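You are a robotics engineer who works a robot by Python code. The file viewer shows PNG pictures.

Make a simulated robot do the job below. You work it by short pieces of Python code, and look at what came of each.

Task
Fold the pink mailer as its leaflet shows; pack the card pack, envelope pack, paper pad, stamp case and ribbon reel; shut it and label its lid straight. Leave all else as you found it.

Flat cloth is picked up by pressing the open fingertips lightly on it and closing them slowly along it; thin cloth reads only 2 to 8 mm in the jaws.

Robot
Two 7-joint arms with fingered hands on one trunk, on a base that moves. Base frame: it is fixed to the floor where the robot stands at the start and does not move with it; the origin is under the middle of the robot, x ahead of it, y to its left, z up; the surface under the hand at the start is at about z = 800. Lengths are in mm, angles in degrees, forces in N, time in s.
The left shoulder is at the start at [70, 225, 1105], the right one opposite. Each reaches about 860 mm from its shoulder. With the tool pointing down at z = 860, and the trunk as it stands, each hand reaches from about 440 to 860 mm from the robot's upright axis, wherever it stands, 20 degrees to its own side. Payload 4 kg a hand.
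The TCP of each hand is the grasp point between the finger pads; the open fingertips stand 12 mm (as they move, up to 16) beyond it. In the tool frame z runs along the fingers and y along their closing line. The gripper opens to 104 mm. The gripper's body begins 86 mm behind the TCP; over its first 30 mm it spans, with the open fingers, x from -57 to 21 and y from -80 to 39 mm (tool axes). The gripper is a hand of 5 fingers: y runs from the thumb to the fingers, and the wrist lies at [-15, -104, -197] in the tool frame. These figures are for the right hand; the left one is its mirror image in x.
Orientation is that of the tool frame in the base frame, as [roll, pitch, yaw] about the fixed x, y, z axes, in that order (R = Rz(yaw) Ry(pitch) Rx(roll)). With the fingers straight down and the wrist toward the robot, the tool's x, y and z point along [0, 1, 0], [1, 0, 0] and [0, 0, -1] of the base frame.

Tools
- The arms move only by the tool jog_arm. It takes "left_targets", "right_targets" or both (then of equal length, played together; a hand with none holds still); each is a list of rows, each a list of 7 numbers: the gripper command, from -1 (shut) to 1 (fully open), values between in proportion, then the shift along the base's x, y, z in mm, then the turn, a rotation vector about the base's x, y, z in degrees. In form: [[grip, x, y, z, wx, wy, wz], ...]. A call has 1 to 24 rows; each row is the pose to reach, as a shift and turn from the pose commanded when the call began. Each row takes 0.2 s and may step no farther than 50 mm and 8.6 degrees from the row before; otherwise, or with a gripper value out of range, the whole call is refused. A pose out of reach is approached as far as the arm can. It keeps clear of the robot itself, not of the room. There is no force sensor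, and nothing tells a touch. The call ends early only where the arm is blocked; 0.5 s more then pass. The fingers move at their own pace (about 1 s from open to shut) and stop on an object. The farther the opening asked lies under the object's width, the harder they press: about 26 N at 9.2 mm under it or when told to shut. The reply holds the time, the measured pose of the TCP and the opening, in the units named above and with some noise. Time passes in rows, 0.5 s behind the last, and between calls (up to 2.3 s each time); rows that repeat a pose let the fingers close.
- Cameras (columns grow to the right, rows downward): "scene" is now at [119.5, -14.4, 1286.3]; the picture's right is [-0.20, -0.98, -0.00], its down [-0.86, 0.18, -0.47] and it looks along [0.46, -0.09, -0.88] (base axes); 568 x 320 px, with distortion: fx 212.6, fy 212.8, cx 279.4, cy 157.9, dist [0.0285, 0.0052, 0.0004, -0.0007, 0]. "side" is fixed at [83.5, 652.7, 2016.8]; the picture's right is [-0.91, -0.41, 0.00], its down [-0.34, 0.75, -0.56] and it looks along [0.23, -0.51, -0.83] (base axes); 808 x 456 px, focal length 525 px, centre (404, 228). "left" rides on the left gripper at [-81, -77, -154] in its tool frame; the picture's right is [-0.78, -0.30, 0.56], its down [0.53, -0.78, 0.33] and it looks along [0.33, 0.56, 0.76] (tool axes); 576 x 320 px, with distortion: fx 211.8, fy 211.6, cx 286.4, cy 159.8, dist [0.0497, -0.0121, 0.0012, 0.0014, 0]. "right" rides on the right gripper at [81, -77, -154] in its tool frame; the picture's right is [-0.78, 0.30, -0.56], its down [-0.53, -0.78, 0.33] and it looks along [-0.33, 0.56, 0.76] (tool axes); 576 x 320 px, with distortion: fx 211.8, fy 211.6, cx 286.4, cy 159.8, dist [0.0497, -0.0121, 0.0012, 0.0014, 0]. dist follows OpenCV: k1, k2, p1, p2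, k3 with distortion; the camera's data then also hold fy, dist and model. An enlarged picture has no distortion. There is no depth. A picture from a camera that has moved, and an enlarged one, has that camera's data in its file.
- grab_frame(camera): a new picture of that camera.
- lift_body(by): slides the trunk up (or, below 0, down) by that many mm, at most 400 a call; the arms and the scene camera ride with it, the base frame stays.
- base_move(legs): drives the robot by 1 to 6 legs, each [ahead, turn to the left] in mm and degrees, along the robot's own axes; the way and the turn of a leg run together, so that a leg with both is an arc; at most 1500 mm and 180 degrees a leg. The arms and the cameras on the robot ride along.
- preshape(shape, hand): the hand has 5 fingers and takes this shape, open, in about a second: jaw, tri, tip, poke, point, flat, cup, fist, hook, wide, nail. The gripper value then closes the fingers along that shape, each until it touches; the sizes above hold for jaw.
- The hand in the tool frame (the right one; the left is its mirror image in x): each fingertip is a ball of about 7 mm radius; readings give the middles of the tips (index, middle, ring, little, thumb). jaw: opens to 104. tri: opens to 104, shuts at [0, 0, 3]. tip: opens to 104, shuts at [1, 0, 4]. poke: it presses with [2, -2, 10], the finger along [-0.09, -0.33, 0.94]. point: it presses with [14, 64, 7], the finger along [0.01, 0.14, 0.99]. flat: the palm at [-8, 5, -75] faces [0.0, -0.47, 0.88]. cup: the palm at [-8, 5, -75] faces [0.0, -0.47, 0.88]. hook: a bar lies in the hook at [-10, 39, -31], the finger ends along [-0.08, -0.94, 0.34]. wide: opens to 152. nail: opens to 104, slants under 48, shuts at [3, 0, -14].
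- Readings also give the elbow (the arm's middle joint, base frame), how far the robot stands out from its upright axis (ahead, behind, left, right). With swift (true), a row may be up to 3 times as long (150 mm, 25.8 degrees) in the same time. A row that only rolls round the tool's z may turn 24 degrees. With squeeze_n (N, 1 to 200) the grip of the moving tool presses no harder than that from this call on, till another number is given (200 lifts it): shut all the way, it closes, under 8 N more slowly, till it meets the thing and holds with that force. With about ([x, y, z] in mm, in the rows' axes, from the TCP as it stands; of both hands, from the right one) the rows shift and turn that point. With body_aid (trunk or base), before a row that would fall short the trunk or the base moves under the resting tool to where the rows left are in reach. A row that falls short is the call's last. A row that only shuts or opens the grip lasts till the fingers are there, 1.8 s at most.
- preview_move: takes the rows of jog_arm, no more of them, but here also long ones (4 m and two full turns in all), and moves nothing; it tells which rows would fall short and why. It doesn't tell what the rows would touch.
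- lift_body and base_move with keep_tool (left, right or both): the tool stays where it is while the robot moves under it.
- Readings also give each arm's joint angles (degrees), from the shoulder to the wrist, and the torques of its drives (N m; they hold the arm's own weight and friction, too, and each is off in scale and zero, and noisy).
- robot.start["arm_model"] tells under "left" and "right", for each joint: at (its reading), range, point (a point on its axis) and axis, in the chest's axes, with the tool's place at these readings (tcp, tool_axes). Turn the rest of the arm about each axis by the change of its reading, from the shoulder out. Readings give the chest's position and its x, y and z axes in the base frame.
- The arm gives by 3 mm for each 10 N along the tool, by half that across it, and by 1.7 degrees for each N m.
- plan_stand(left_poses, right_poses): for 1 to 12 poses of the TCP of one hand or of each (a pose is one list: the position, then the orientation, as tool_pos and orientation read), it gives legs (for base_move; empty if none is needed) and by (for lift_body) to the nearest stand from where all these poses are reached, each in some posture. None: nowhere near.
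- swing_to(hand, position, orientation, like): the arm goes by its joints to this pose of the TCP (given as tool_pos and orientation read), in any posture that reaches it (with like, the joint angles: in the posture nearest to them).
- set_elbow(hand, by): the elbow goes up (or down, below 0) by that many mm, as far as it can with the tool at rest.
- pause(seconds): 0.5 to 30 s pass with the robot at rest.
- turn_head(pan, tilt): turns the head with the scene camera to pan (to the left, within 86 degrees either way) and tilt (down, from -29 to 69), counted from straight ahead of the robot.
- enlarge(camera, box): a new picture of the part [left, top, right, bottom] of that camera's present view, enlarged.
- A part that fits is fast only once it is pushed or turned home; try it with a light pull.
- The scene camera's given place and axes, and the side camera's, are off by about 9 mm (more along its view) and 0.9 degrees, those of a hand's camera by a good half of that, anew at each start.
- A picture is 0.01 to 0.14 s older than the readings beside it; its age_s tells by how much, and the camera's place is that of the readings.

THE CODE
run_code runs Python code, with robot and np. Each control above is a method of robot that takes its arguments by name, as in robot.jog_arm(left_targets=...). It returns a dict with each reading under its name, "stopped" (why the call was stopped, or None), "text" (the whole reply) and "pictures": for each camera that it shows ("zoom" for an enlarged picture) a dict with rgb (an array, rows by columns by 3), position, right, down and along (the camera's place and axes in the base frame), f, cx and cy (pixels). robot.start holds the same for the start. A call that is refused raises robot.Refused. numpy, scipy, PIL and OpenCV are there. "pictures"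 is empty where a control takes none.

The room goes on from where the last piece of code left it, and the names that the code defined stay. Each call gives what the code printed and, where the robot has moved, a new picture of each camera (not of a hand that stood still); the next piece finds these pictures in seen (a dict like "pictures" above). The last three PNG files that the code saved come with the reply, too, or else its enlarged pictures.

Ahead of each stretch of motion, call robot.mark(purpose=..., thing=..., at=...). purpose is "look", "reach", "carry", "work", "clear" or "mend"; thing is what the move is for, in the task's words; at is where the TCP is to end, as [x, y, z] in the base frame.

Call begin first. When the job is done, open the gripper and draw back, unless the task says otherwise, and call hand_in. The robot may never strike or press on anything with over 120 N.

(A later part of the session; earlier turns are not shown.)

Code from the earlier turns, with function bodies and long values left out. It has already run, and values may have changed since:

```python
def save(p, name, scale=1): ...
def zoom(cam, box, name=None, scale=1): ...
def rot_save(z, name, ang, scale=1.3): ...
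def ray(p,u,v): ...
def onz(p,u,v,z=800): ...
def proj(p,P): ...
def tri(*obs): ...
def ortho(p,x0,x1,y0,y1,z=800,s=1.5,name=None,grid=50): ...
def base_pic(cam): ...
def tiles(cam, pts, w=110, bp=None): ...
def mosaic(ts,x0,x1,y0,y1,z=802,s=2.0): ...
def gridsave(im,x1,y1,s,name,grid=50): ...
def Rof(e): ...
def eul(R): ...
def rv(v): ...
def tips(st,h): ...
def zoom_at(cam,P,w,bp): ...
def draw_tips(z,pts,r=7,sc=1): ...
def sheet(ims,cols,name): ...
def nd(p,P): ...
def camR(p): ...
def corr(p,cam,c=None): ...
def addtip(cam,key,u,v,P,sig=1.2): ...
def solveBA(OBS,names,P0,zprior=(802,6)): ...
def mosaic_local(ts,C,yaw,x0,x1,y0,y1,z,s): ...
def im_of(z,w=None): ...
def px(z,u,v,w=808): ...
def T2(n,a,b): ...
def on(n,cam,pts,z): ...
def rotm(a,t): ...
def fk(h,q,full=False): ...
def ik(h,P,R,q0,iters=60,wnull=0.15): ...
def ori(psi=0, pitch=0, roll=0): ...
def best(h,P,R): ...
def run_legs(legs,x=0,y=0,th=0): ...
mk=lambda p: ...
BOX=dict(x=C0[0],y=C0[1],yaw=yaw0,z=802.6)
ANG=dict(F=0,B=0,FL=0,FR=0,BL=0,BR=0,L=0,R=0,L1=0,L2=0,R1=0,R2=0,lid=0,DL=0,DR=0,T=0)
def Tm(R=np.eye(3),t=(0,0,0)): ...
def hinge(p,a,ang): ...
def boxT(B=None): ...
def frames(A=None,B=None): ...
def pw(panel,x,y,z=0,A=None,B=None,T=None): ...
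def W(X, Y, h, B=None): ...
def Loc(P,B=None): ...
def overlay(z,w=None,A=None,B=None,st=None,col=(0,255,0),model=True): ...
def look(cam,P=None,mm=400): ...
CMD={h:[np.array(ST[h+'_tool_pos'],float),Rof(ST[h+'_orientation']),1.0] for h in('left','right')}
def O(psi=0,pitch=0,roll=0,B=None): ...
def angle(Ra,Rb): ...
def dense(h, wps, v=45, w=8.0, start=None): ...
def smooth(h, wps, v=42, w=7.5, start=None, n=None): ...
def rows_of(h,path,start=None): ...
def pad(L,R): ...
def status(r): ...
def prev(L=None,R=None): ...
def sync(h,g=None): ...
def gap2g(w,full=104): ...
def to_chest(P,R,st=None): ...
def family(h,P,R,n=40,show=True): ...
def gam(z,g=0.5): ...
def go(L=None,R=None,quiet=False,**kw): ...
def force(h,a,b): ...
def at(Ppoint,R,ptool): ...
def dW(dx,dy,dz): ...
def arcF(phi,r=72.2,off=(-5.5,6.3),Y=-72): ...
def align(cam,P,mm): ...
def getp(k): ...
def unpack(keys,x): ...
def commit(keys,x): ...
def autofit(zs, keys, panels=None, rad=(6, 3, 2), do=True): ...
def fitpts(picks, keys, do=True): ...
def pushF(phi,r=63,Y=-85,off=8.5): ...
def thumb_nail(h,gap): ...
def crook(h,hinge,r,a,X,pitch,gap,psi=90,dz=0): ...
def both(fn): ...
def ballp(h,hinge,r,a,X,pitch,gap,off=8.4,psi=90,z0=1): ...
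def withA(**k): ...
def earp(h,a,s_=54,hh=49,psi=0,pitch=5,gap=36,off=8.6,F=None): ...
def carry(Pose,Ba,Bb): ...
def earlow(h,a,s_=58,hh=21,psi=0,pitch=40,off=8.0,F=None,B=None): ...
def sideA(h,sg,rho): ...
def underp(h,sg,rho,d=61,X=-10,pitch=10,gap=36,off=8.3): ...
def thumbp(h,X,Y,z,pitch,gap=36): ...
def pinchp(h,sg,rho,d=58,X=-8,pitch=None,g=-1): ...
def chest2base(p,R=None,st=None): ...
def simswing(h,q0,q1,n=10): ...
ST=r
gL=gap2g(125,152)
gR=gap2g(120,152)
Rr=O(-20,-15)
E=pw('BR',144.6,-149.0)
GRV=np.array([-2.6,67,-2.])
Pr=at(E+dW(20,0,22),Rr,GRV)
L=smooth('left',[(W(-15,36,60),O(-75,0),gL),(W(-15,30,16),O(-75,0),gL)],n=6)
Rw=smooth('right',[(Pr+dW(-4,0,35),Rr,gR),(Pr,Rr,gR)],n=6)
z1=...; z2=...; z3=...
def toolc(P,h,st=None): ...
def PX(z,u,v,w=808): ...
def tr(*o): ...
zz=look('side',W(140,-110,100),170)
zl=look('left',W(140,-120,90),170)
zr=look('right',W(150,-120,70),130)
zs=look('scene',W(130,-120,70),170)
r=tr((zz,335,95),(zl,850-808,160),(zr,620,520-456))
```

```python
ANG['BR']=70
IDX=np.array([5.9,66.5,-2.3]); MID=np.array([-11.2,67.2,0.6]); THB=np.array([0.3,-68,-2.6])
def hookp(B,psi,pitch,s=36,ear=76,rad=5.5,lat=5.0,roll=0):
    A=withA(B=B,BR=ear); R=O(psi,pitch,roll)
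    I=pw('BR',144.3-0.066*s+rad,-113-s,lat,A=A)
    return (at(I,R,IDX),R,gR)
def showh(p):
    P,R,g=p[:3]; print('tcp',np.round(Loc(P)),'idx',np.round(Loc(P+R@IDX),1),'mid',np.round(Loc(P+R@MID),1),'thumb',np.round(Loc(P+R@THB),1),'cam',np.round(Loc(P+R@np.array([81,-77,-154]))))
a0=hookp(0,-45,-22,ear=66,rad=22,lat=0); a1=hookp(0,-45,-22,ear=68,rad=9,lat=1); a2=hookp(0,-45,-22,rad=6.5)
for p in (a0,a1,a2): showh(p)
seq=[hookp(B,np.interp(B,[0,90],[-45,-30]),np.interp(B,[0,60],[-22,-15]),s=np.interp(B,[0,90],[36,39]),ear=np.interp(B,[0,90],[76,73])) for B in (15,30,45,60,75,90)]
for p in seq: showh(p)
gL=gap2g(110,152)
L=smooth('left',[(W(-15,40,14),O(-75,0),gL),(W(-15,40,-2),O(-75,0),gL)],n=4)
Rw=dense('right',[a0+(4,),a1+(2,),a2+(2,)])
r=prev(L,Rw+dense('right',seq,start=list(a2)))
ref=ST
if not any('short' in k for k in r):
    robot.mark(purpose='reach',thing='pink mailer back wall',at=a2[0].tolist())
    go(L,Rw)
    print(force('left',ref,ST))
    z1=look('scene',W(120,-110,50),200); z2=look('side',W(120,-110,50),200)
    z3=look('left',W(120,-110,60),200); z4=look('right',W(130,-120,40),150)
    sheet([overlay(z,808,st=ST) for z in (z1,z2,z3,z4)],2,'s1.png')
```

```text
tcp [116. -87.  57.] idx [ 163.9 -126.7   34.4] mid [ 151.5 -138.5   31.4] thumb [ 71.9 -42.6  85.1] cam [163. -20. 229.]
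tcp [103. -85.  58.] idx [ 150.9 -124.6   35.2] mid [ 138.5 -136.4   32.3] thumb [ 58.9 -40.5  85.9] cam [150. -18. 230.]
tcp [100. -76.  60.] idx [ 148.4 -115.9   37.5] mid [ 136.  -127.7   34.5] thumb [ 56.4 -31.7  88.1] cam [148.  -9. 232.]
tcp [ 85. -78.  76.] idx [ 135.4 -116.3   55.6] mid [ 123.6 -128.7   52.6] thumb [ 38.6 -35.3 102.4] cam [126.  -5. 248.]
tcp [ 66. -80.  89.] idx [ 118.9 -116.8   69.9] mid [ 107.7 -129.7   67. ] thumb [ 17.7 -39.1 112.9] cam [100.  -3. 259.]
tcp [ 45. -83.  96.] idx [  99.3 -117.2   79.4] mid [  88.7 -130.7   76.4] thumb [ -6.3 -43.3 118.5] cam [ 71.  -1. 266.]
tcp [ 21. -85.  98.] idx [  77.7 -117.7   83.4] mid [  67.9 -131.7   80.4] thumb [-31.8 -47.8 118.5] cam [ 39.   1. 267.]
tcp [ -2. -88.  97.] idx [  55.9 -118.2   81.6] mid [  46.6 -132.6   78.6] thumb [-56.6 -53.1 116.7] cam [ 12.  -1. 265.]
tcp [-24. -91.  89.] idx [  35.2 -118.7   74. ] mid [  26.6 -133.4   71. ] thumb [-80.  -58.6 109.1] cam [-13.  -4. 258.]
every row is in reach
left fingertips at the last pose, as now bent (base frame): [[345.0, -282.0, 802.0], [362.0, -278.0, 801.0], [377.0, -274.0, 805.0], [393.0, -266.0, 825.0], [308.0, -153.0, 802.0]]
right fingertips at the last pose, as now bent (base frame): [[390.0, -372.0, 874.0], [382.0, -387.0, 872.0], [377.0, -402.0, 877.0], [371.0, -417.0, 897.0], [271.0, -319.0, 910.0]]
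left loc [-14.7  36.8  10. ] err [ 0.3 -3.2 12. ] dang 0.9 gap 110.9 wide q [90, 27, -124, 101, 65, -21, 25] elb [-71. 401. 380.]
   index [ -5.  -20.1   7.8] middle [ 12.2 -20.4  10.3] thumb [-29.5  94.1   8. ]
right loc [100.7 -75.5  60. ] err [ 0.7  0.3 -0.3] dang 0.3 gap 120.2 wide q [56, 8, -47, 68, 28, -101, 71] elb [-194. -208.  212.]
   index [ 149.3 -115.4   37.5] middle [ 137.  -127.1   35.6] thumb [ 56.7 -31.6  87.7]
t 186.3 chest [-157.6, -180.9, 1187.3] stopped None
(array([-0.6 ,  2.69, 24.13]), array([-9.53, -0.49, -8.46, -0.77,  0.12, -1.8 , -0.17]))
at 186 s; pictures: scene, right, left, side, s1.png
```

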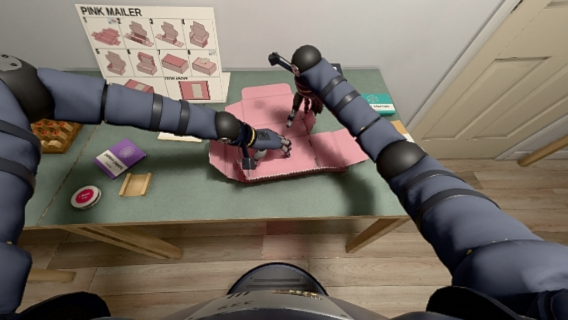

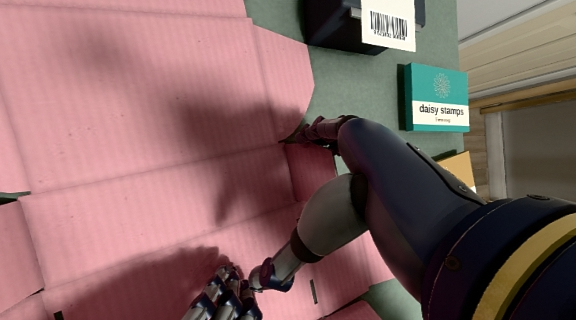

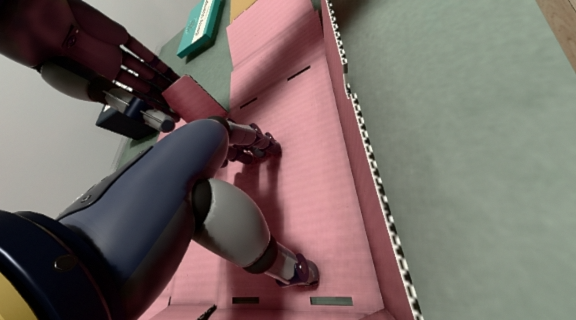

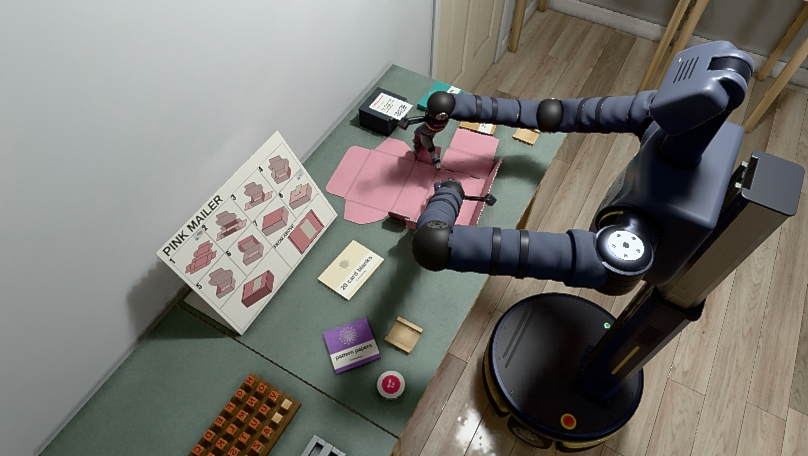

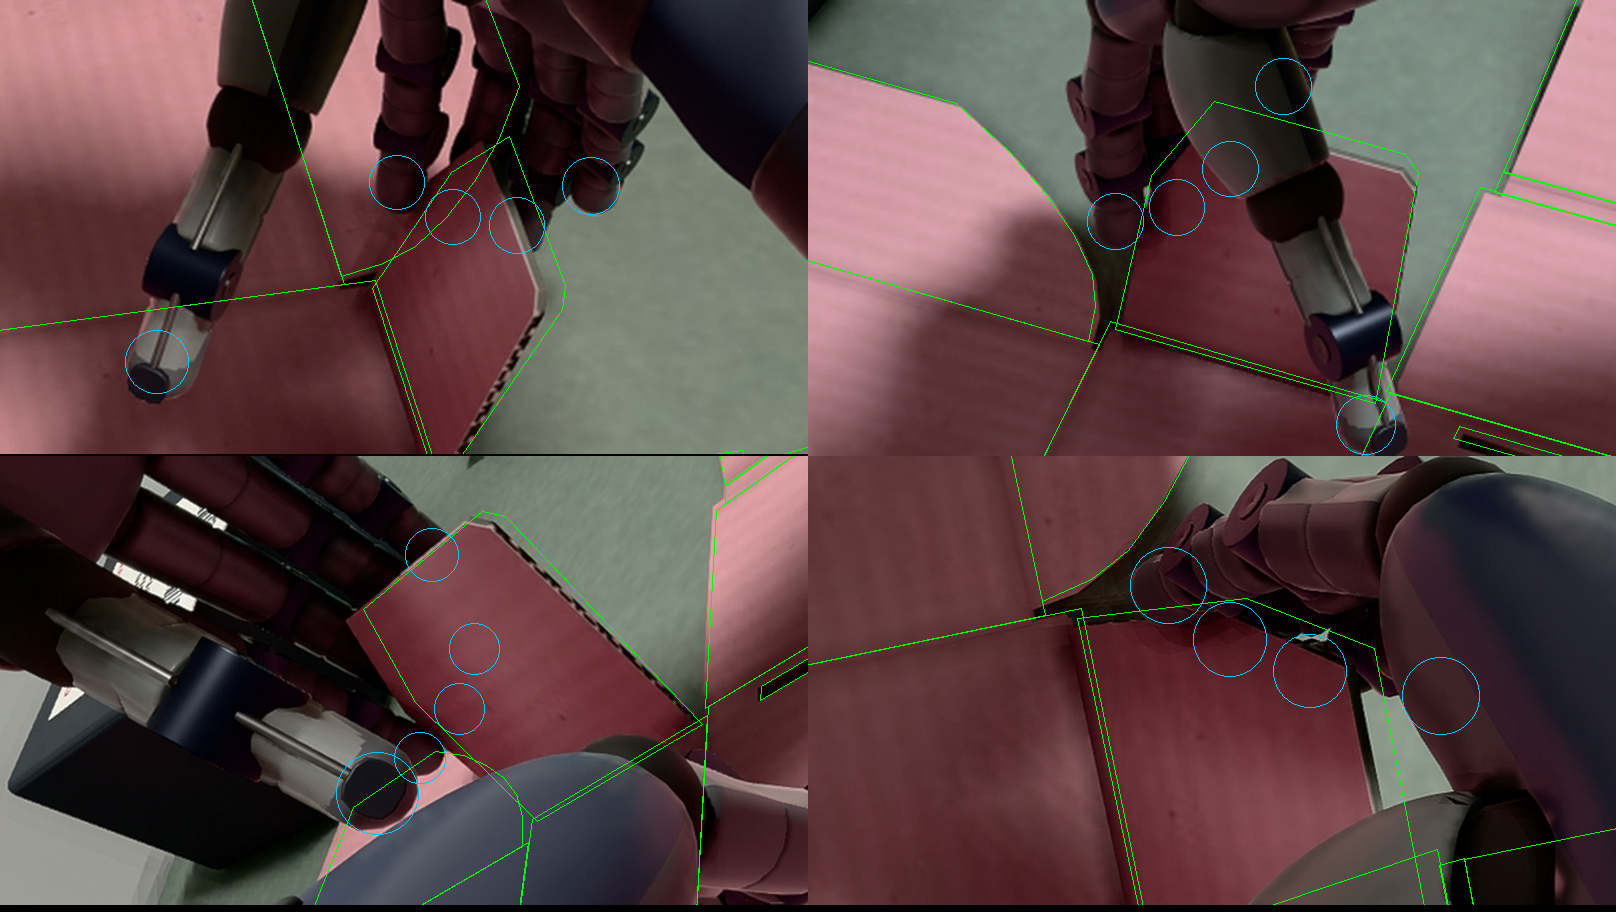

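```python
def hk(B,**k):
    return hookp(B,np.interp(B,[0,90],[-45,-30]),np.interp(B,[0,60],[-22,-15]),s=np.interp(B,[0,90],[36,39]),ear=np.interp(B,[0,90],[76,73]),**k)
Rw=[list(hk(B,rad=4.5)) for B in (3,9,17,26,35,44,50)]
robot.mark(purpose='work',thing='pink mailer back wall',at=Rw[-1][0].tolist())
refR=ST
go(None,Rw)
ANG['B']=50; ANG['BR']=76
z1=look('scene',W(100,-110,70),200); z2=look('side',W(100,-50,70),500)
z3=look('left',W(100,-110,70),200); z4=look('right',W(100,-120,70),150)
sheet([overlay(z,808,st=ST) for z in (z1,z2,z3,z4)],2,'s1.png')
```

```text
left loc [-13.9  38.1  11.3] err [ 1.1 -1.9 13.3] dang 1.0 gap 109.6 wide q [90, 27, -124, 101, 65, -20, 24] elb [-71. 401. 380.]
   index [ -5.2 -18.3  10.2] middle [ 10.2 -19.4  11. ] thumb [-27.3  95.7   9.2]
right loc [ 38.5 -83.4  98.7] err [2.2 0.2 1.8] dang 1.3 gap 120.8 wide q [53, 20, -51, 94, 32, -108, 74] elb [-223. -264.  209.]
   index [  98.4 -117.8   84.3] middle [  83.8 -131.4   81.9] thumb [-13.8 -44.9 119. ]
t 188.2 chest [-156.5, -181.4, 1187.2] stopped None
at 188 s; pictures: scene, right, side, s1.png
```

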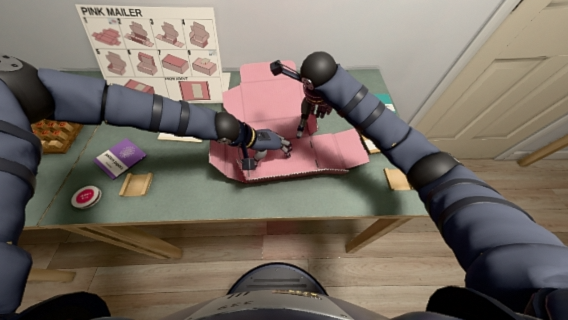

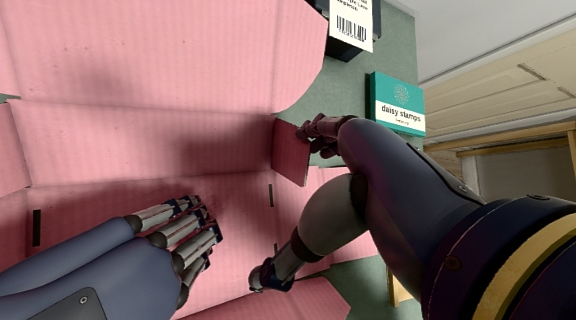

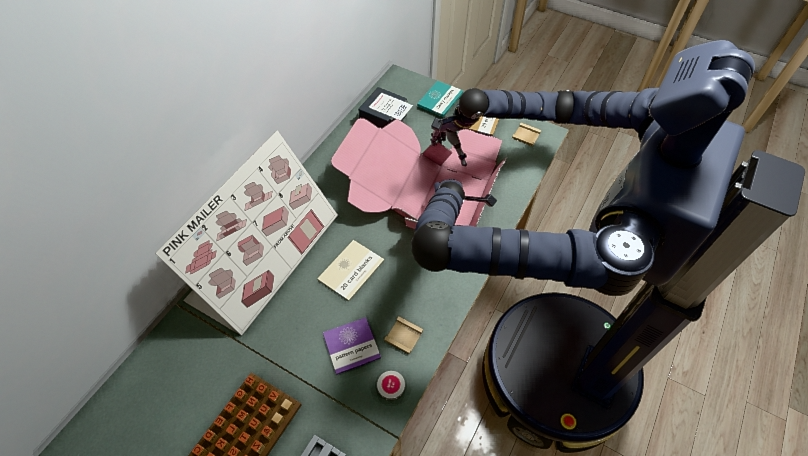

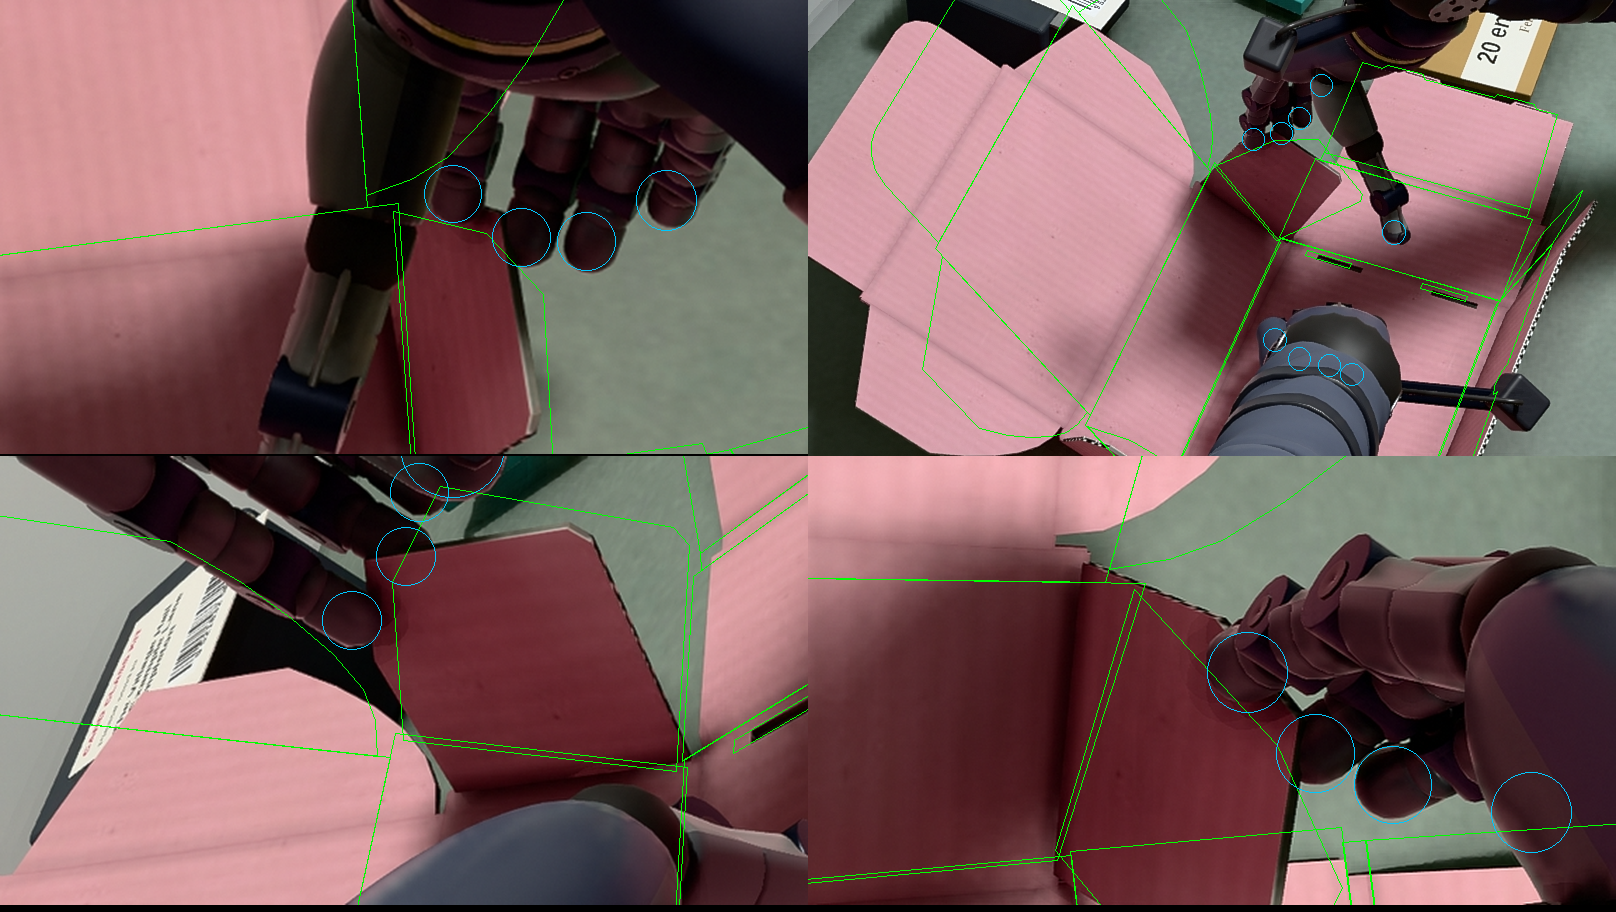

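```python
print(force('right',refR,ST))
BOX['yaw']-=2.5; BOX['x']-=3; ANG['B']=37; ANG['lid']=-12
zA=look('scene',W(60,0,40),650); zB=look('side',W(60,0,40),700); zC=look('right',W(100,-30,50),330)
r=autofit([zA,zB],['x','y','yaw','B','lid','BR','DL','DR','T'],rad=(10,6,3,2)); print(r)
print(BOX,ANG)
sheet([overlay(z,808,st=ST) for z in (zA,zB,z3,z4)],2,'s1.png')
```

```text
(array([6.05, 2.44, 6.4 ]), array([-5.98,  2.69, -0.79, -1.75,  0.97, -1.48, -0.04]))
n [53, 129] med 0.29
{'x': 344.9, 'y': -257.2, 'yaw': 1.8, 'B': 29.1, 'lid': -3.2, 'BR': 83.4, 'DL': -10.4, 'DR': -3.1, 'T': -9.4}
[ 344.93 -257.24    1.82   29.08   -3.19   83.38  -10.43   -3.13   -9.43]
{'x': np.float64(344.92583646252945), 'y': np.float64(-257.2421514695225), 'yaw': np.float64(1.8226867352349185), 'z': 802.6} {'F': 69, 'B': np.float64(29.084068974094606), 'FL': 65, 'FR': -9, 'BL': 67, 'BR': np.float64(83.38419573205495), 'L': 46, 'R': 0, 'L1': 12.0, 'L2': 12.0, 'R1': 7, 'R2': np.float64(9.71434464466279), 'lid': np.float64(-3.1918231257165472), 'DL': np.float64(-10.42846355770239), 'DR': np.float64(-3.1257085509817064), 'T': np.float64(-9.425217074776944)}
at 188 s; pictures: s1.png
```

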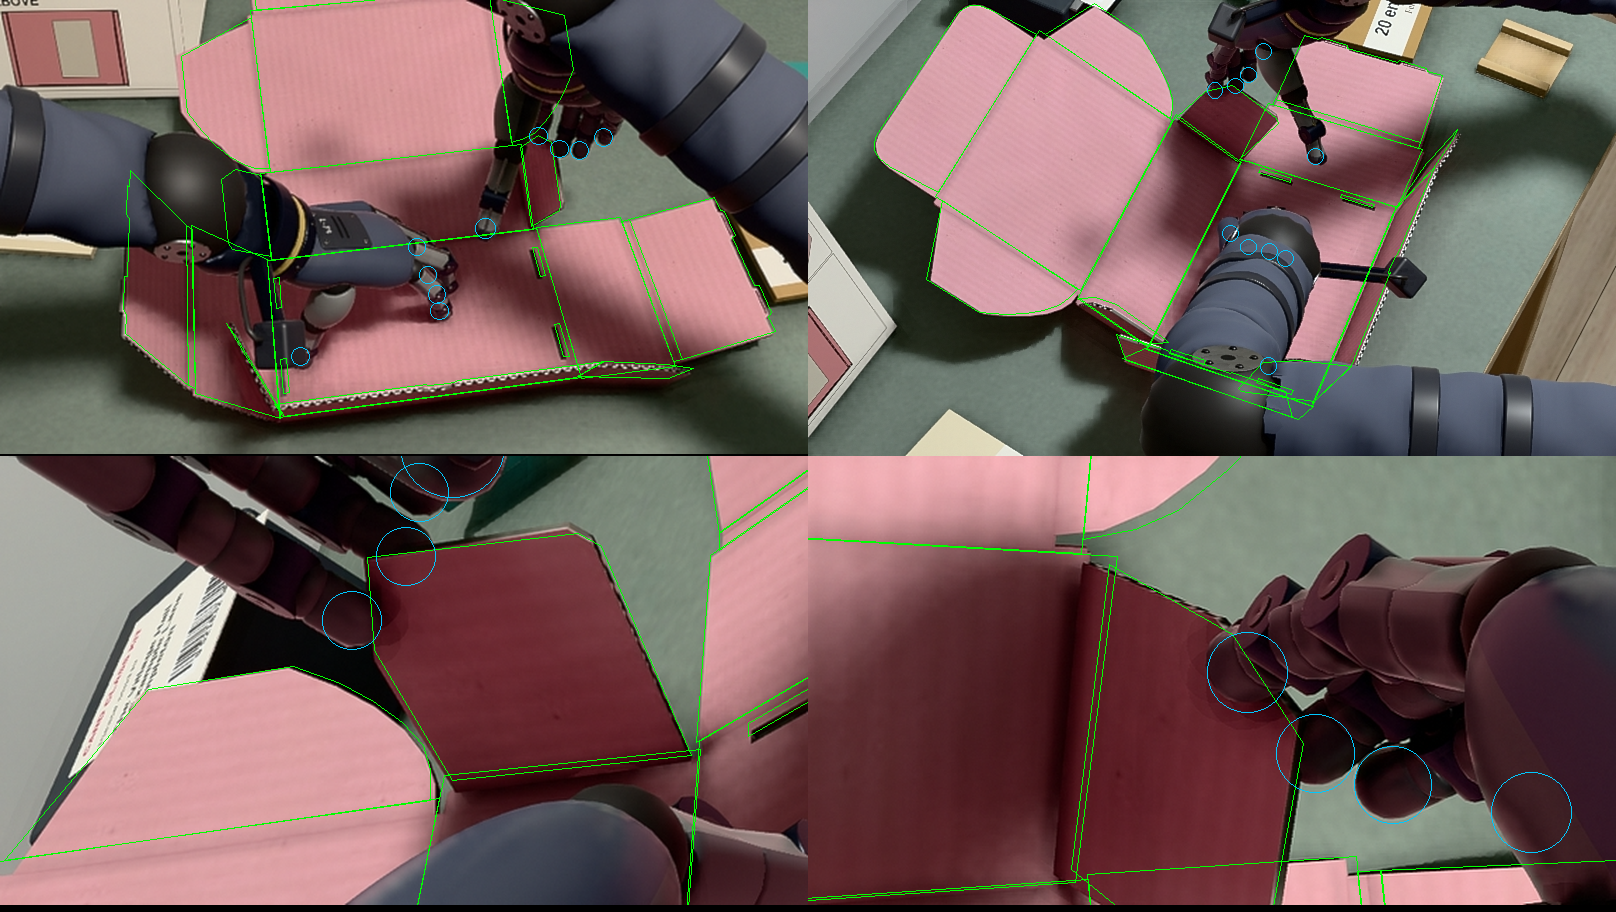

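```python
Pn,Rn,_=CMD['right']; In=Loc(Pn+Rn@IDX); print('cmd idx',In, 'actual',Loc(tips(ST,'right')[0]))
def polar(I): return np.hypot(I[0]-74.3,I[2]), np.degrees(np.arctan2(I[2],I[0]-74.3))
print(polar(In),polar(Loc(tips(ST,'right')[0])))
def ip(Rr,ph,Y,psi,pitch,roll=0):
    R=O(psi,pitch,roll); return [at(W(74.3+Rr*np.cos(np.radians(ph)),Y,Rr*np.sin(np.radians(ph))),R,IDX),R,gR]
for B_ in (8,12):
    p=hookp(B_,-45,-22,s=33,rad=6.5); print(B_,polar(Loc(p[0]+p[1]@IDX)),Loc(p[0]+p[1]@IDX))
Rw=[ip(89,62,-115.5,-38,-18),ip(91,52,-116,-41,-20),ip(90.5,44,-116,-43,-21),list(hookp(9,-45,-22,s=42,rad=7.5)),list(hookp(9,-45,-22,s=33,rad=6.5))]
for p in Rw: showh(p)
robot.mark(purpose='mend',thing='pink mailer back wall',at=Rw[-1][0].tolist())
go(None,Rw)
ANG['B']=10; ANG['BR']=77
zA=look('scene',W(60,0,40),650); zB=look('side',W(60,0,40),700)
r=autofit([zA,zB],['x','y','yaw','B','lid','BR','DL','DR','T'],rad=(12,8,5,3,2))
z3=look('left',W(100,-110,50),200); z4=look('right',W(120,-120,40),150)
sheet([overlay(z,808,st=ST) for z in (zA,zB,z3,z4)],2,'s1.png')
```

```text
cmd idx [  97.16 -113.14   80.62] actual [ 104.04 -113.36   84.29]
(np.float64(83.79737545240357), np.float64(74.17047750829246)) (np.float64(89.37873024728768), np.float64(70.566625854797))
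8 (np.float64(82.10342953999924), np.float64(32.89392291217305)) [ 143.24 -115.16   44.59]
12 (np.float64(82.16641629112976), np.float64(36.86329545901797)) [ 140.04 -115.16   49.29]
tcp [ 62. -81.  97.] idx [ 116.1 -115.5   78.6] mid [ 105.4 -128.8   75.6] thumb [ 11.9 -41.2 120.4] cam [ 92.  -1. 267.]
tcp [ 79. -79.  92.] idx [ 130.3 -116.    71.7] mid [ 118.9 -128.7   68.7] thumb [ 31.3 -37.4 118. ] cam [117.  -5. 263.]
tcp [ 89. -77.  85.] idx [ 139.4 -116.    62.9] mid [ 127.5 -128.2   59.9] thumb [ 43.8 -34.5 111.3] cam [132.  -7. 256.]
tcp [ 93. -77.  77.] idx [ 141.5 -117.3   54.5] mid [ 129.1 -129.1   51.5] thumb [ 49.4 -33.2 105.1] cam [141. -10. 249.]
tcp [ 94. -75.  69.] idx [ 142.5 -115.2   45.8] mid [ 130.1 -126.9   42.8] thumb [ 50.4 -31.   96.4] cam [142.  -8. 240.]
left loc [-14.7  37.9  10.9] err [-0.8 -3.2 12.9] dang 1.3 gap 107.0 wide q [90, 27, -124, 101, 65, -20, 24] elb [-78. 399. 374.]
   index [ -4.4 -18.3   8.2] middle [ 11.3 -17.8  10.6] thumb [-31.   95.2   9.1]
right loc [ 94.8 -77.8  72.8] err [ 0.8 -2.7  4.2] dang 1.3 gap 119.4 wide q [58, 13, -52, 73, 34, -102, 77] elb [-189. -236.  224.]
   index [ 142.  -117.5   50.4] middle [ 133.7 -131.    49.1] thumb [ 50.5 -33.6  99.4]
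t 189.7 chest [-157.2, -180.8, 1186.7] stopped None
n [53, 149] med 0.33
{'x': 344.8, 'y': -256.4, 'yaw': 1.8, 'B': 1.8, 'lid': -1.7, 'BR': 76.5, 'DL': -8.3, 'DR': -2.0, 'T': -74.4}
at 190 s; pictures: scene, right, side, s1.png
```

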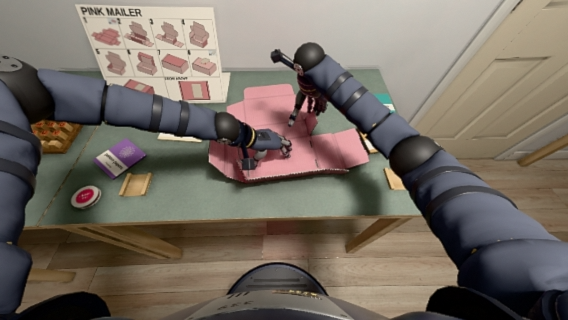

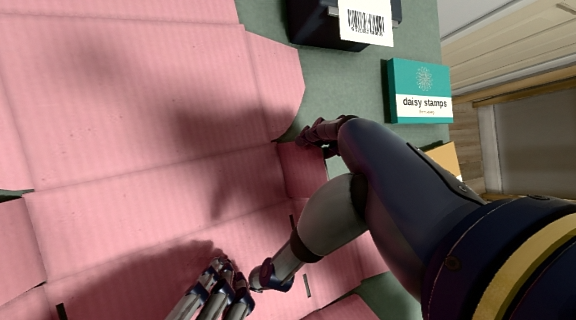

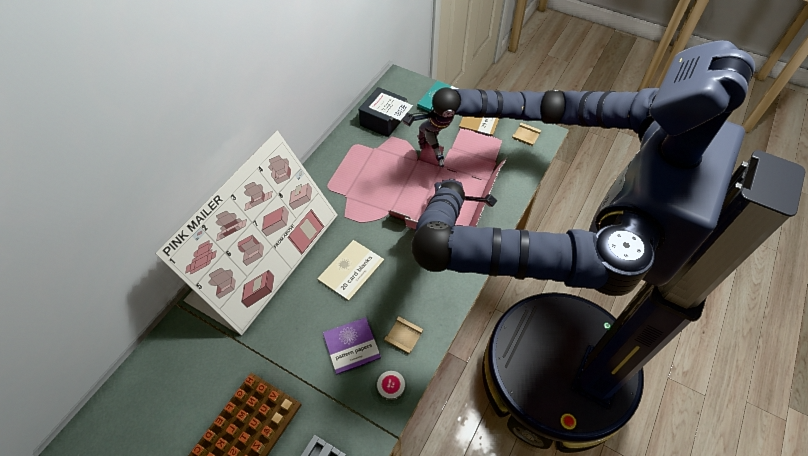

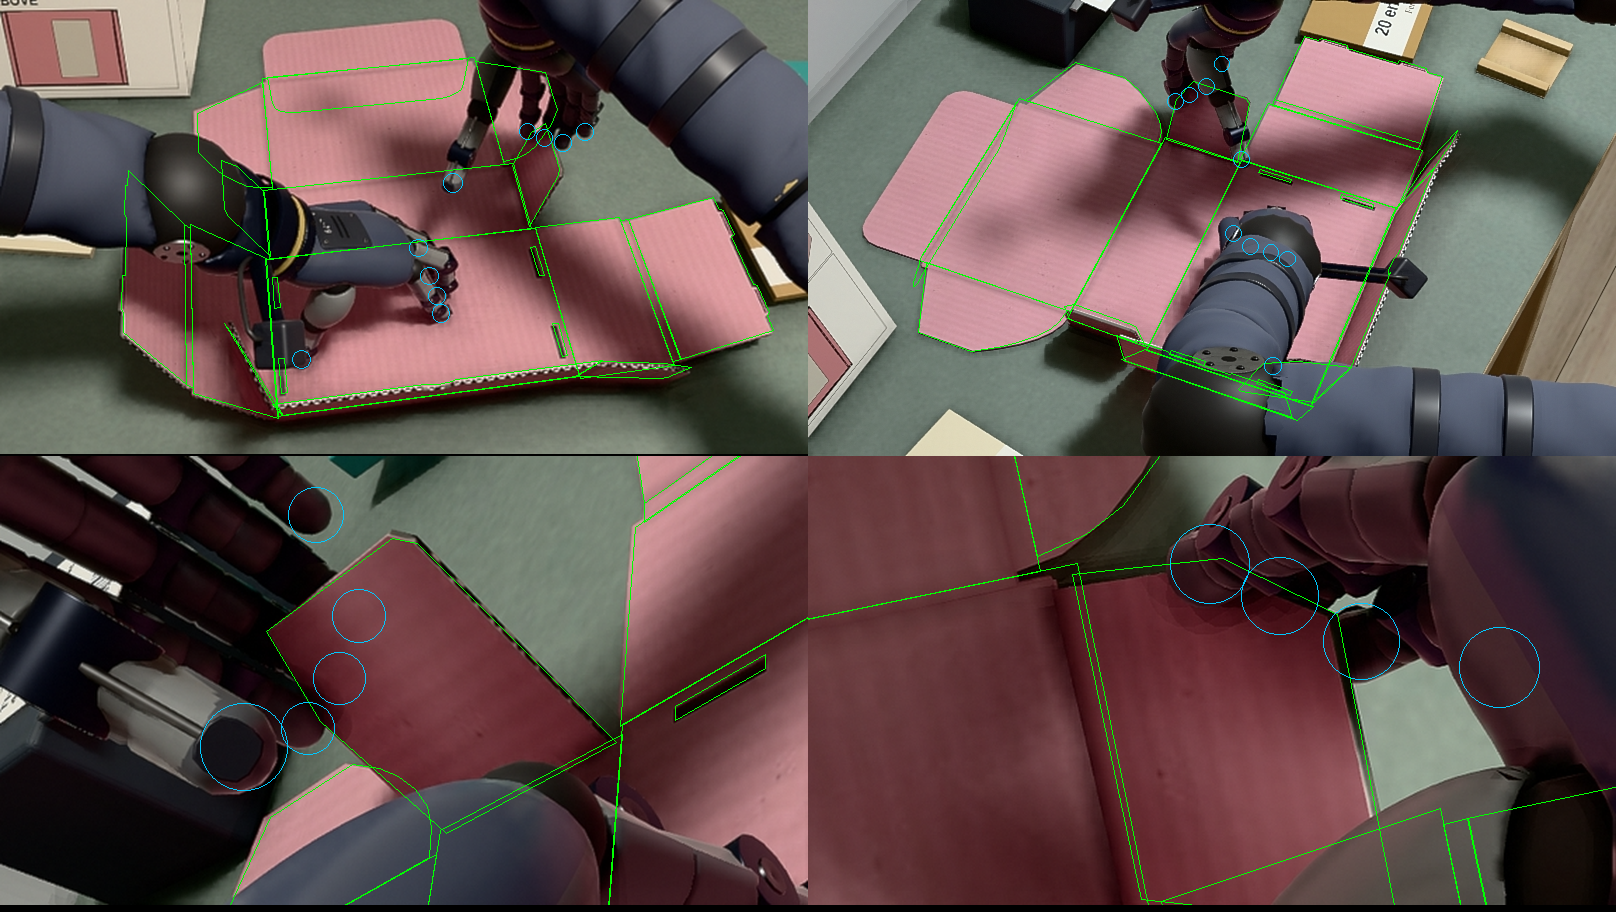

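```python
ANG['T']=0; ANG['B']=0; ANG['DL']=0; ANG['DR']=0; ANG['lid']=0
Pl,Rl,_=CMD['left']
Rw=[list(hookp(0,-45,-22,s=48,rad=11,ear=75)),list(hookp(0,-45,-22,s=35,rad=10,ear=75)),list(hookp(0,-45,-22,s=35,rad=6,ear=76))]
print([polar(Loc(p[0]+p[1]@IDX)) for p in Rw])
Rw+= [ip(80.5,28.5,-115.6,-45,-22),ip(79.8,35,-115.8,-44,-21.3),ip(79.3,43,-116,-42.5,-20.3),ip(79,51,-116.2,-41,-19.3)]
L=[[Pl+dW(0,0,-2),Rl,gL],[Pl+dW(0,0,-5),Rl,gL]]
robot.mark(purpose='work',thing='pink mailer back wall',at=Rw[-1][0].tolist())
go(L,Rw)
print(polar(Loc(tips(ST,'right')[0])))
ANG['B']=22; ANG['lid']=-3; ANG['T']=-5
zA=look('scene',W(60,0,40),650); zB=look('side',W(60,0,40),700)
r=autofit([zA,zB],['x','y','yaw','B','lid','BR'],rad=(10,8,5,3,2))
z3=look('left',W(110,-110,50),200); z4=look('right',W(110,-120,50),150)
sheet([overlay(z,808,st=ST) for z in (zA,zB,z3,z4)],2,'s1.png')
```

```text
[(np.float64(91.98109159247367), np.float64(32.20207029793362)), (np.float64(85.82010779863569), np.float64(25.140907751638604)), (np.float64(82.23948937149862), np.float64(26.357470683244404))]
left loc [-14.2  35.5  10.6] err [-0.3 -4.8 17.6] dang 1.3 gap 108.4 wide q [90, 27, -124, 100, 64, -20, 25] elb [-79. 398. 377.]
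   index [ -3.8 -20.7   8. ] middle [ 11.4 -20.5   9.9] thumb [-30.8  93.9   9.4]
right loc [ 73.5 -78.2  80.8] err [ 1.3  0.8 -0.4] dang 0.7 gap 119.3 wide q [57, 16, -54, 82, 35, -103, 77] elb [-196. -255.  223.]
   index [ 129.4 -115.1   61. ] middle [ 115.2 -128.4   59.1] thumb [ 25.4 -36.8 105.3]
t 191.6 chest [-157.8, -178.9, 1188.6] stopped None
(np.float64(82.18445511294327), np.float64(47.885966098264014))
n [66, 144] med 0.25
{'x': 344.9, 'y': -256.3, 'yaw': 1.8, 'B': 24.5, 'lid': -3.9, 'BR': 81.0}
at 192 s; pictures: scene, right, side, s1.png
```

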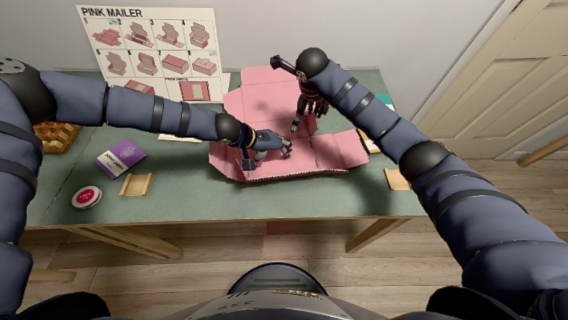

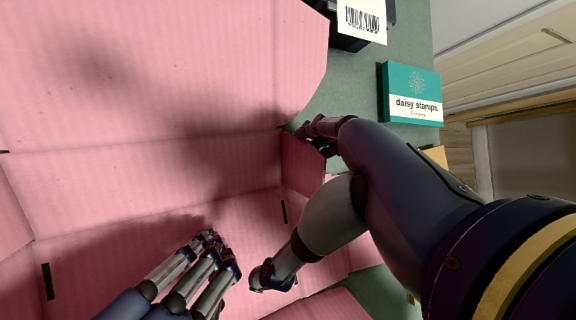

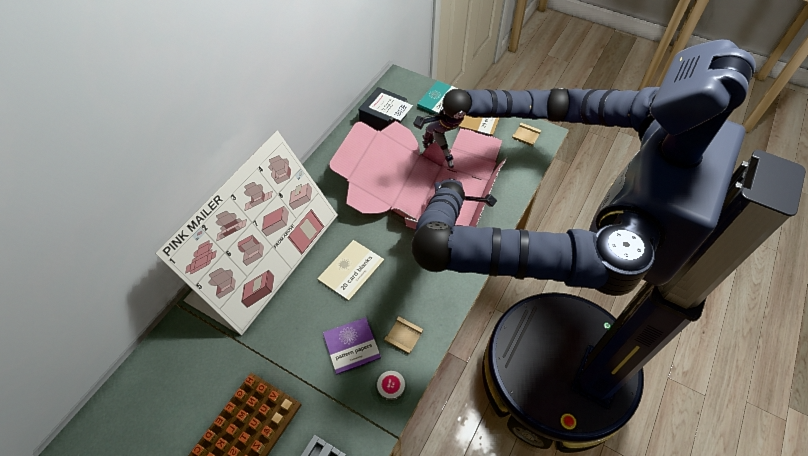

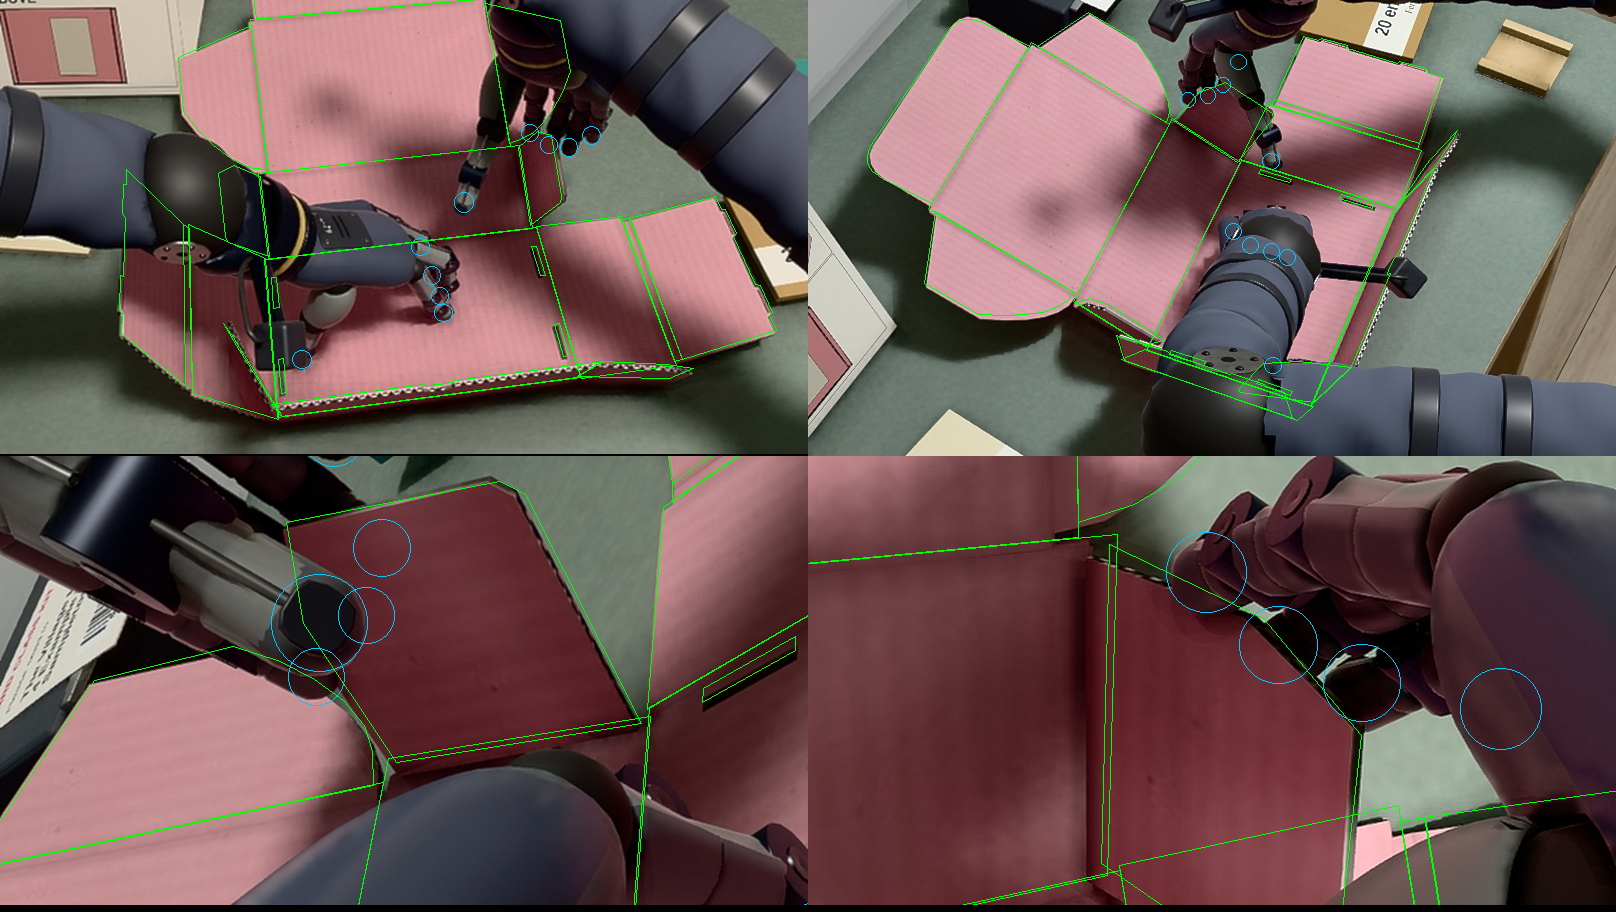

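```python
Rw=[ip(78.7,59,-116.7,-39.5,-18.5),ip(78.4,68,-117.2,-38,-17.5),ip(78.1,77,-117.7,-36.5,-16.5),ip(77.8,86,-118.2,-35,-15.5),ip(77.5,95,-118.6,-33.5,-15)]
r=prev(None,Rw)
if not any('short' in k for k in r):
    go(None,Rw)
    pl=polar(Loc(tips(ST,'right')[0])); print(pl)
    ANG['B']=pl[1]-24; ANG['lid']=-2; ANG['T']=-3
    zA=look('scene',W(60,0,60),650); zB=look('side',W(60,0,60),700)
    r=autofit([zA,zB],['x','y','yaw','B','lid','BR'],rad=(10,8,5,3,2))
    z3=look('left',W(80,-110,60),200); z4=look('right',W(70,-120,70),150)
    sheet([overlay(z,808,st=ST) for z in (zA,zB,z3,z4)],2,'s1.png')
```

```text
every row is in reach
right fingertips at the last pose, as now bent (base frame): [[420.0, -373.0, 877.0], [407.0, -387.0, 875.0], [401.0, -402.0, 880.0], [394.0, -416.0, 900.0], [303.0, -310.0, 913.0]]
left loc [-14.5  35.5  10.6] err [-0.5 -4.7 17.6] dang 1.6 gap 108.4 wide q [90, 27, -124, 100, 64, -20, 25] elb [-77. 398. 373.]
   index [ -4.1 -20.8   8.2] middle [ 11.1 -20.5  10.2] thumb [-31.1  93.8   9.2]
right loc [ 11.  -87.7  96.6] err [0.8 0.  4.4] dang 1.1 gap 119.0 wide q [52, 24, -54, 102, 34, -108, 78] elb [-229. -294.  210.]
   index [  65.  -118.9   83.3] middle [  60.  -133.3   80.6] thumb [-43.4 -51.5 115.5]
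t 193.1 chest [-157.1, -179.9, 1189.1] stopped None
(np.float64(83.80504773132238), np.float64(96.40494248769193))
n [29, 117] med 0.5
{'x': 344.8, 'y': -253.0, 'yaw': 1.6, 'B': 73.3, 'lid': -0.2, 'BR': 73.5}
at 193 s; pictures: scene, right, side, s1.png
```

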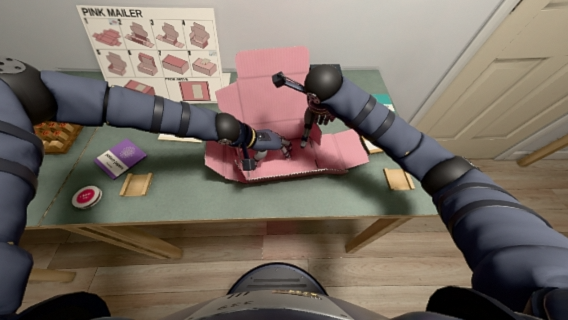

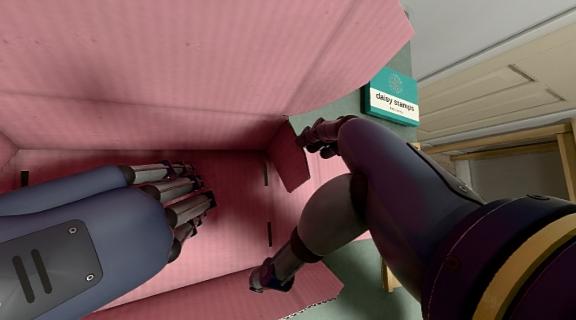

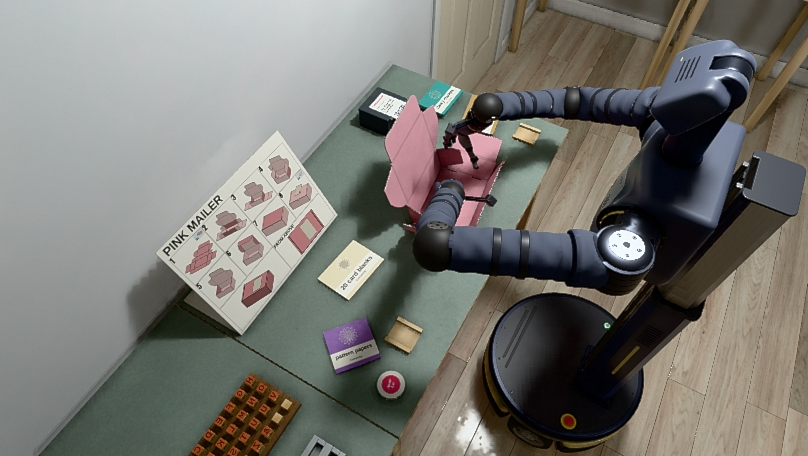

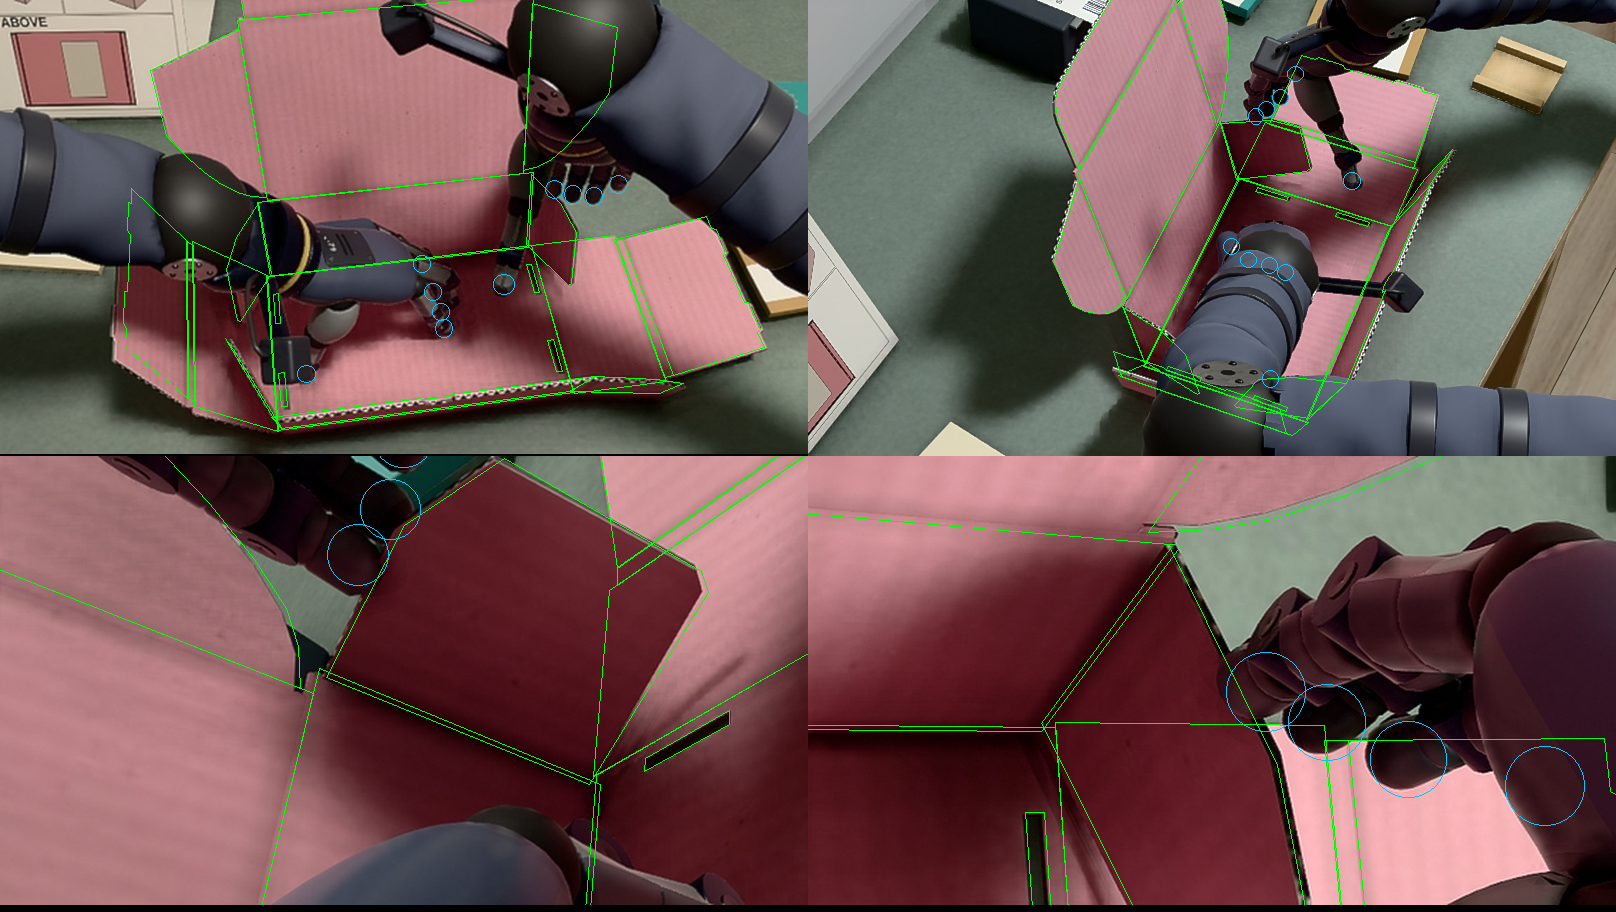

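```python
Rw=[ip(77.4,101,-121.5,-32.5,-15),ip(77.2,107,-121,-31.5,-15),ip(77,112.5,-120.7,-30.5,-15)]
r=prev(None,Rw)
if not any('short' in k for k in r):
    go(None,Rw)
    pl=polar(Loc(tips(ST,'right')[0])); print(pl); print(force('right',refR,ST))
    ANG['B']=pl[1]-23.5; ANG['BL']=80; ANG['L']=40
    zA=look('scene',W(30,20,60),650); zB=look('side',W(30,20,60),600)
    r=autofit([zA,zB],['x','y','yaw','B','lid','BR','L','F'],rad=(8,5,3,2))
    z3=look('left',W(0,120,30),300); z4=look('right',W(40,60,40),400)
    sheet([overlay(z,808,st=ST) for z in (zA,zB,z3,z4)],2,'s1.png')
```

```text
every row is in reach
right fingertips at the last pose, as now bent (base frame): [[390.0, -373.0, 871.0], [385.0, -387.0, 869.0], [379.0, -402.0, 874.0], [372.0, -417.0, 894.0], [277.0, -315.0, 907.0]]
left loc [-15.   32.2  10.6] err [-0.8 -4.6 17.6] dang 1.4 gap 108.4 wide q [90, 27, -124, 100, 64, -20, 25] elb [-79. 394. 373.]
   index [ -4.2 -24.    8. ] middle [ 11.7 -22.6  10.3] thumb [-31.6  91.7   9.2]
right loc [-13.5 -92.   92.8] err [0.6 0.9 6.7] dang 2.0 gap 118.8 wide q [49, 27, -55, 109, 33, -108, 78] elb [-242. -315.  200.]
   index [  44.  -120.    80.1] middle [  38.1 -135.    77.7] thumb [-70.  -58.7 110.7]
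t 194.1 chest [-160.2, -179.4, 1189.8] stopped None
(np.float64(85.63894536505288), np.float64(110.75630205459366))
(array([-0.03,  0.56, 17.87]), array([-10.44,   3.17,  -2.23,  -3.79,   1.22,  -0.35,  -0.15]))
n [51, 122] med 0.29
{'x': 341.5, 'y': -254.6, 'yaw': 2.0, 'B': 89.0, 'lid': -1.6, 'BR': 74.4, 'L': 40.0, 'F': 71.6}
at 194 s; pictures: scene, right, side, s1.png
```

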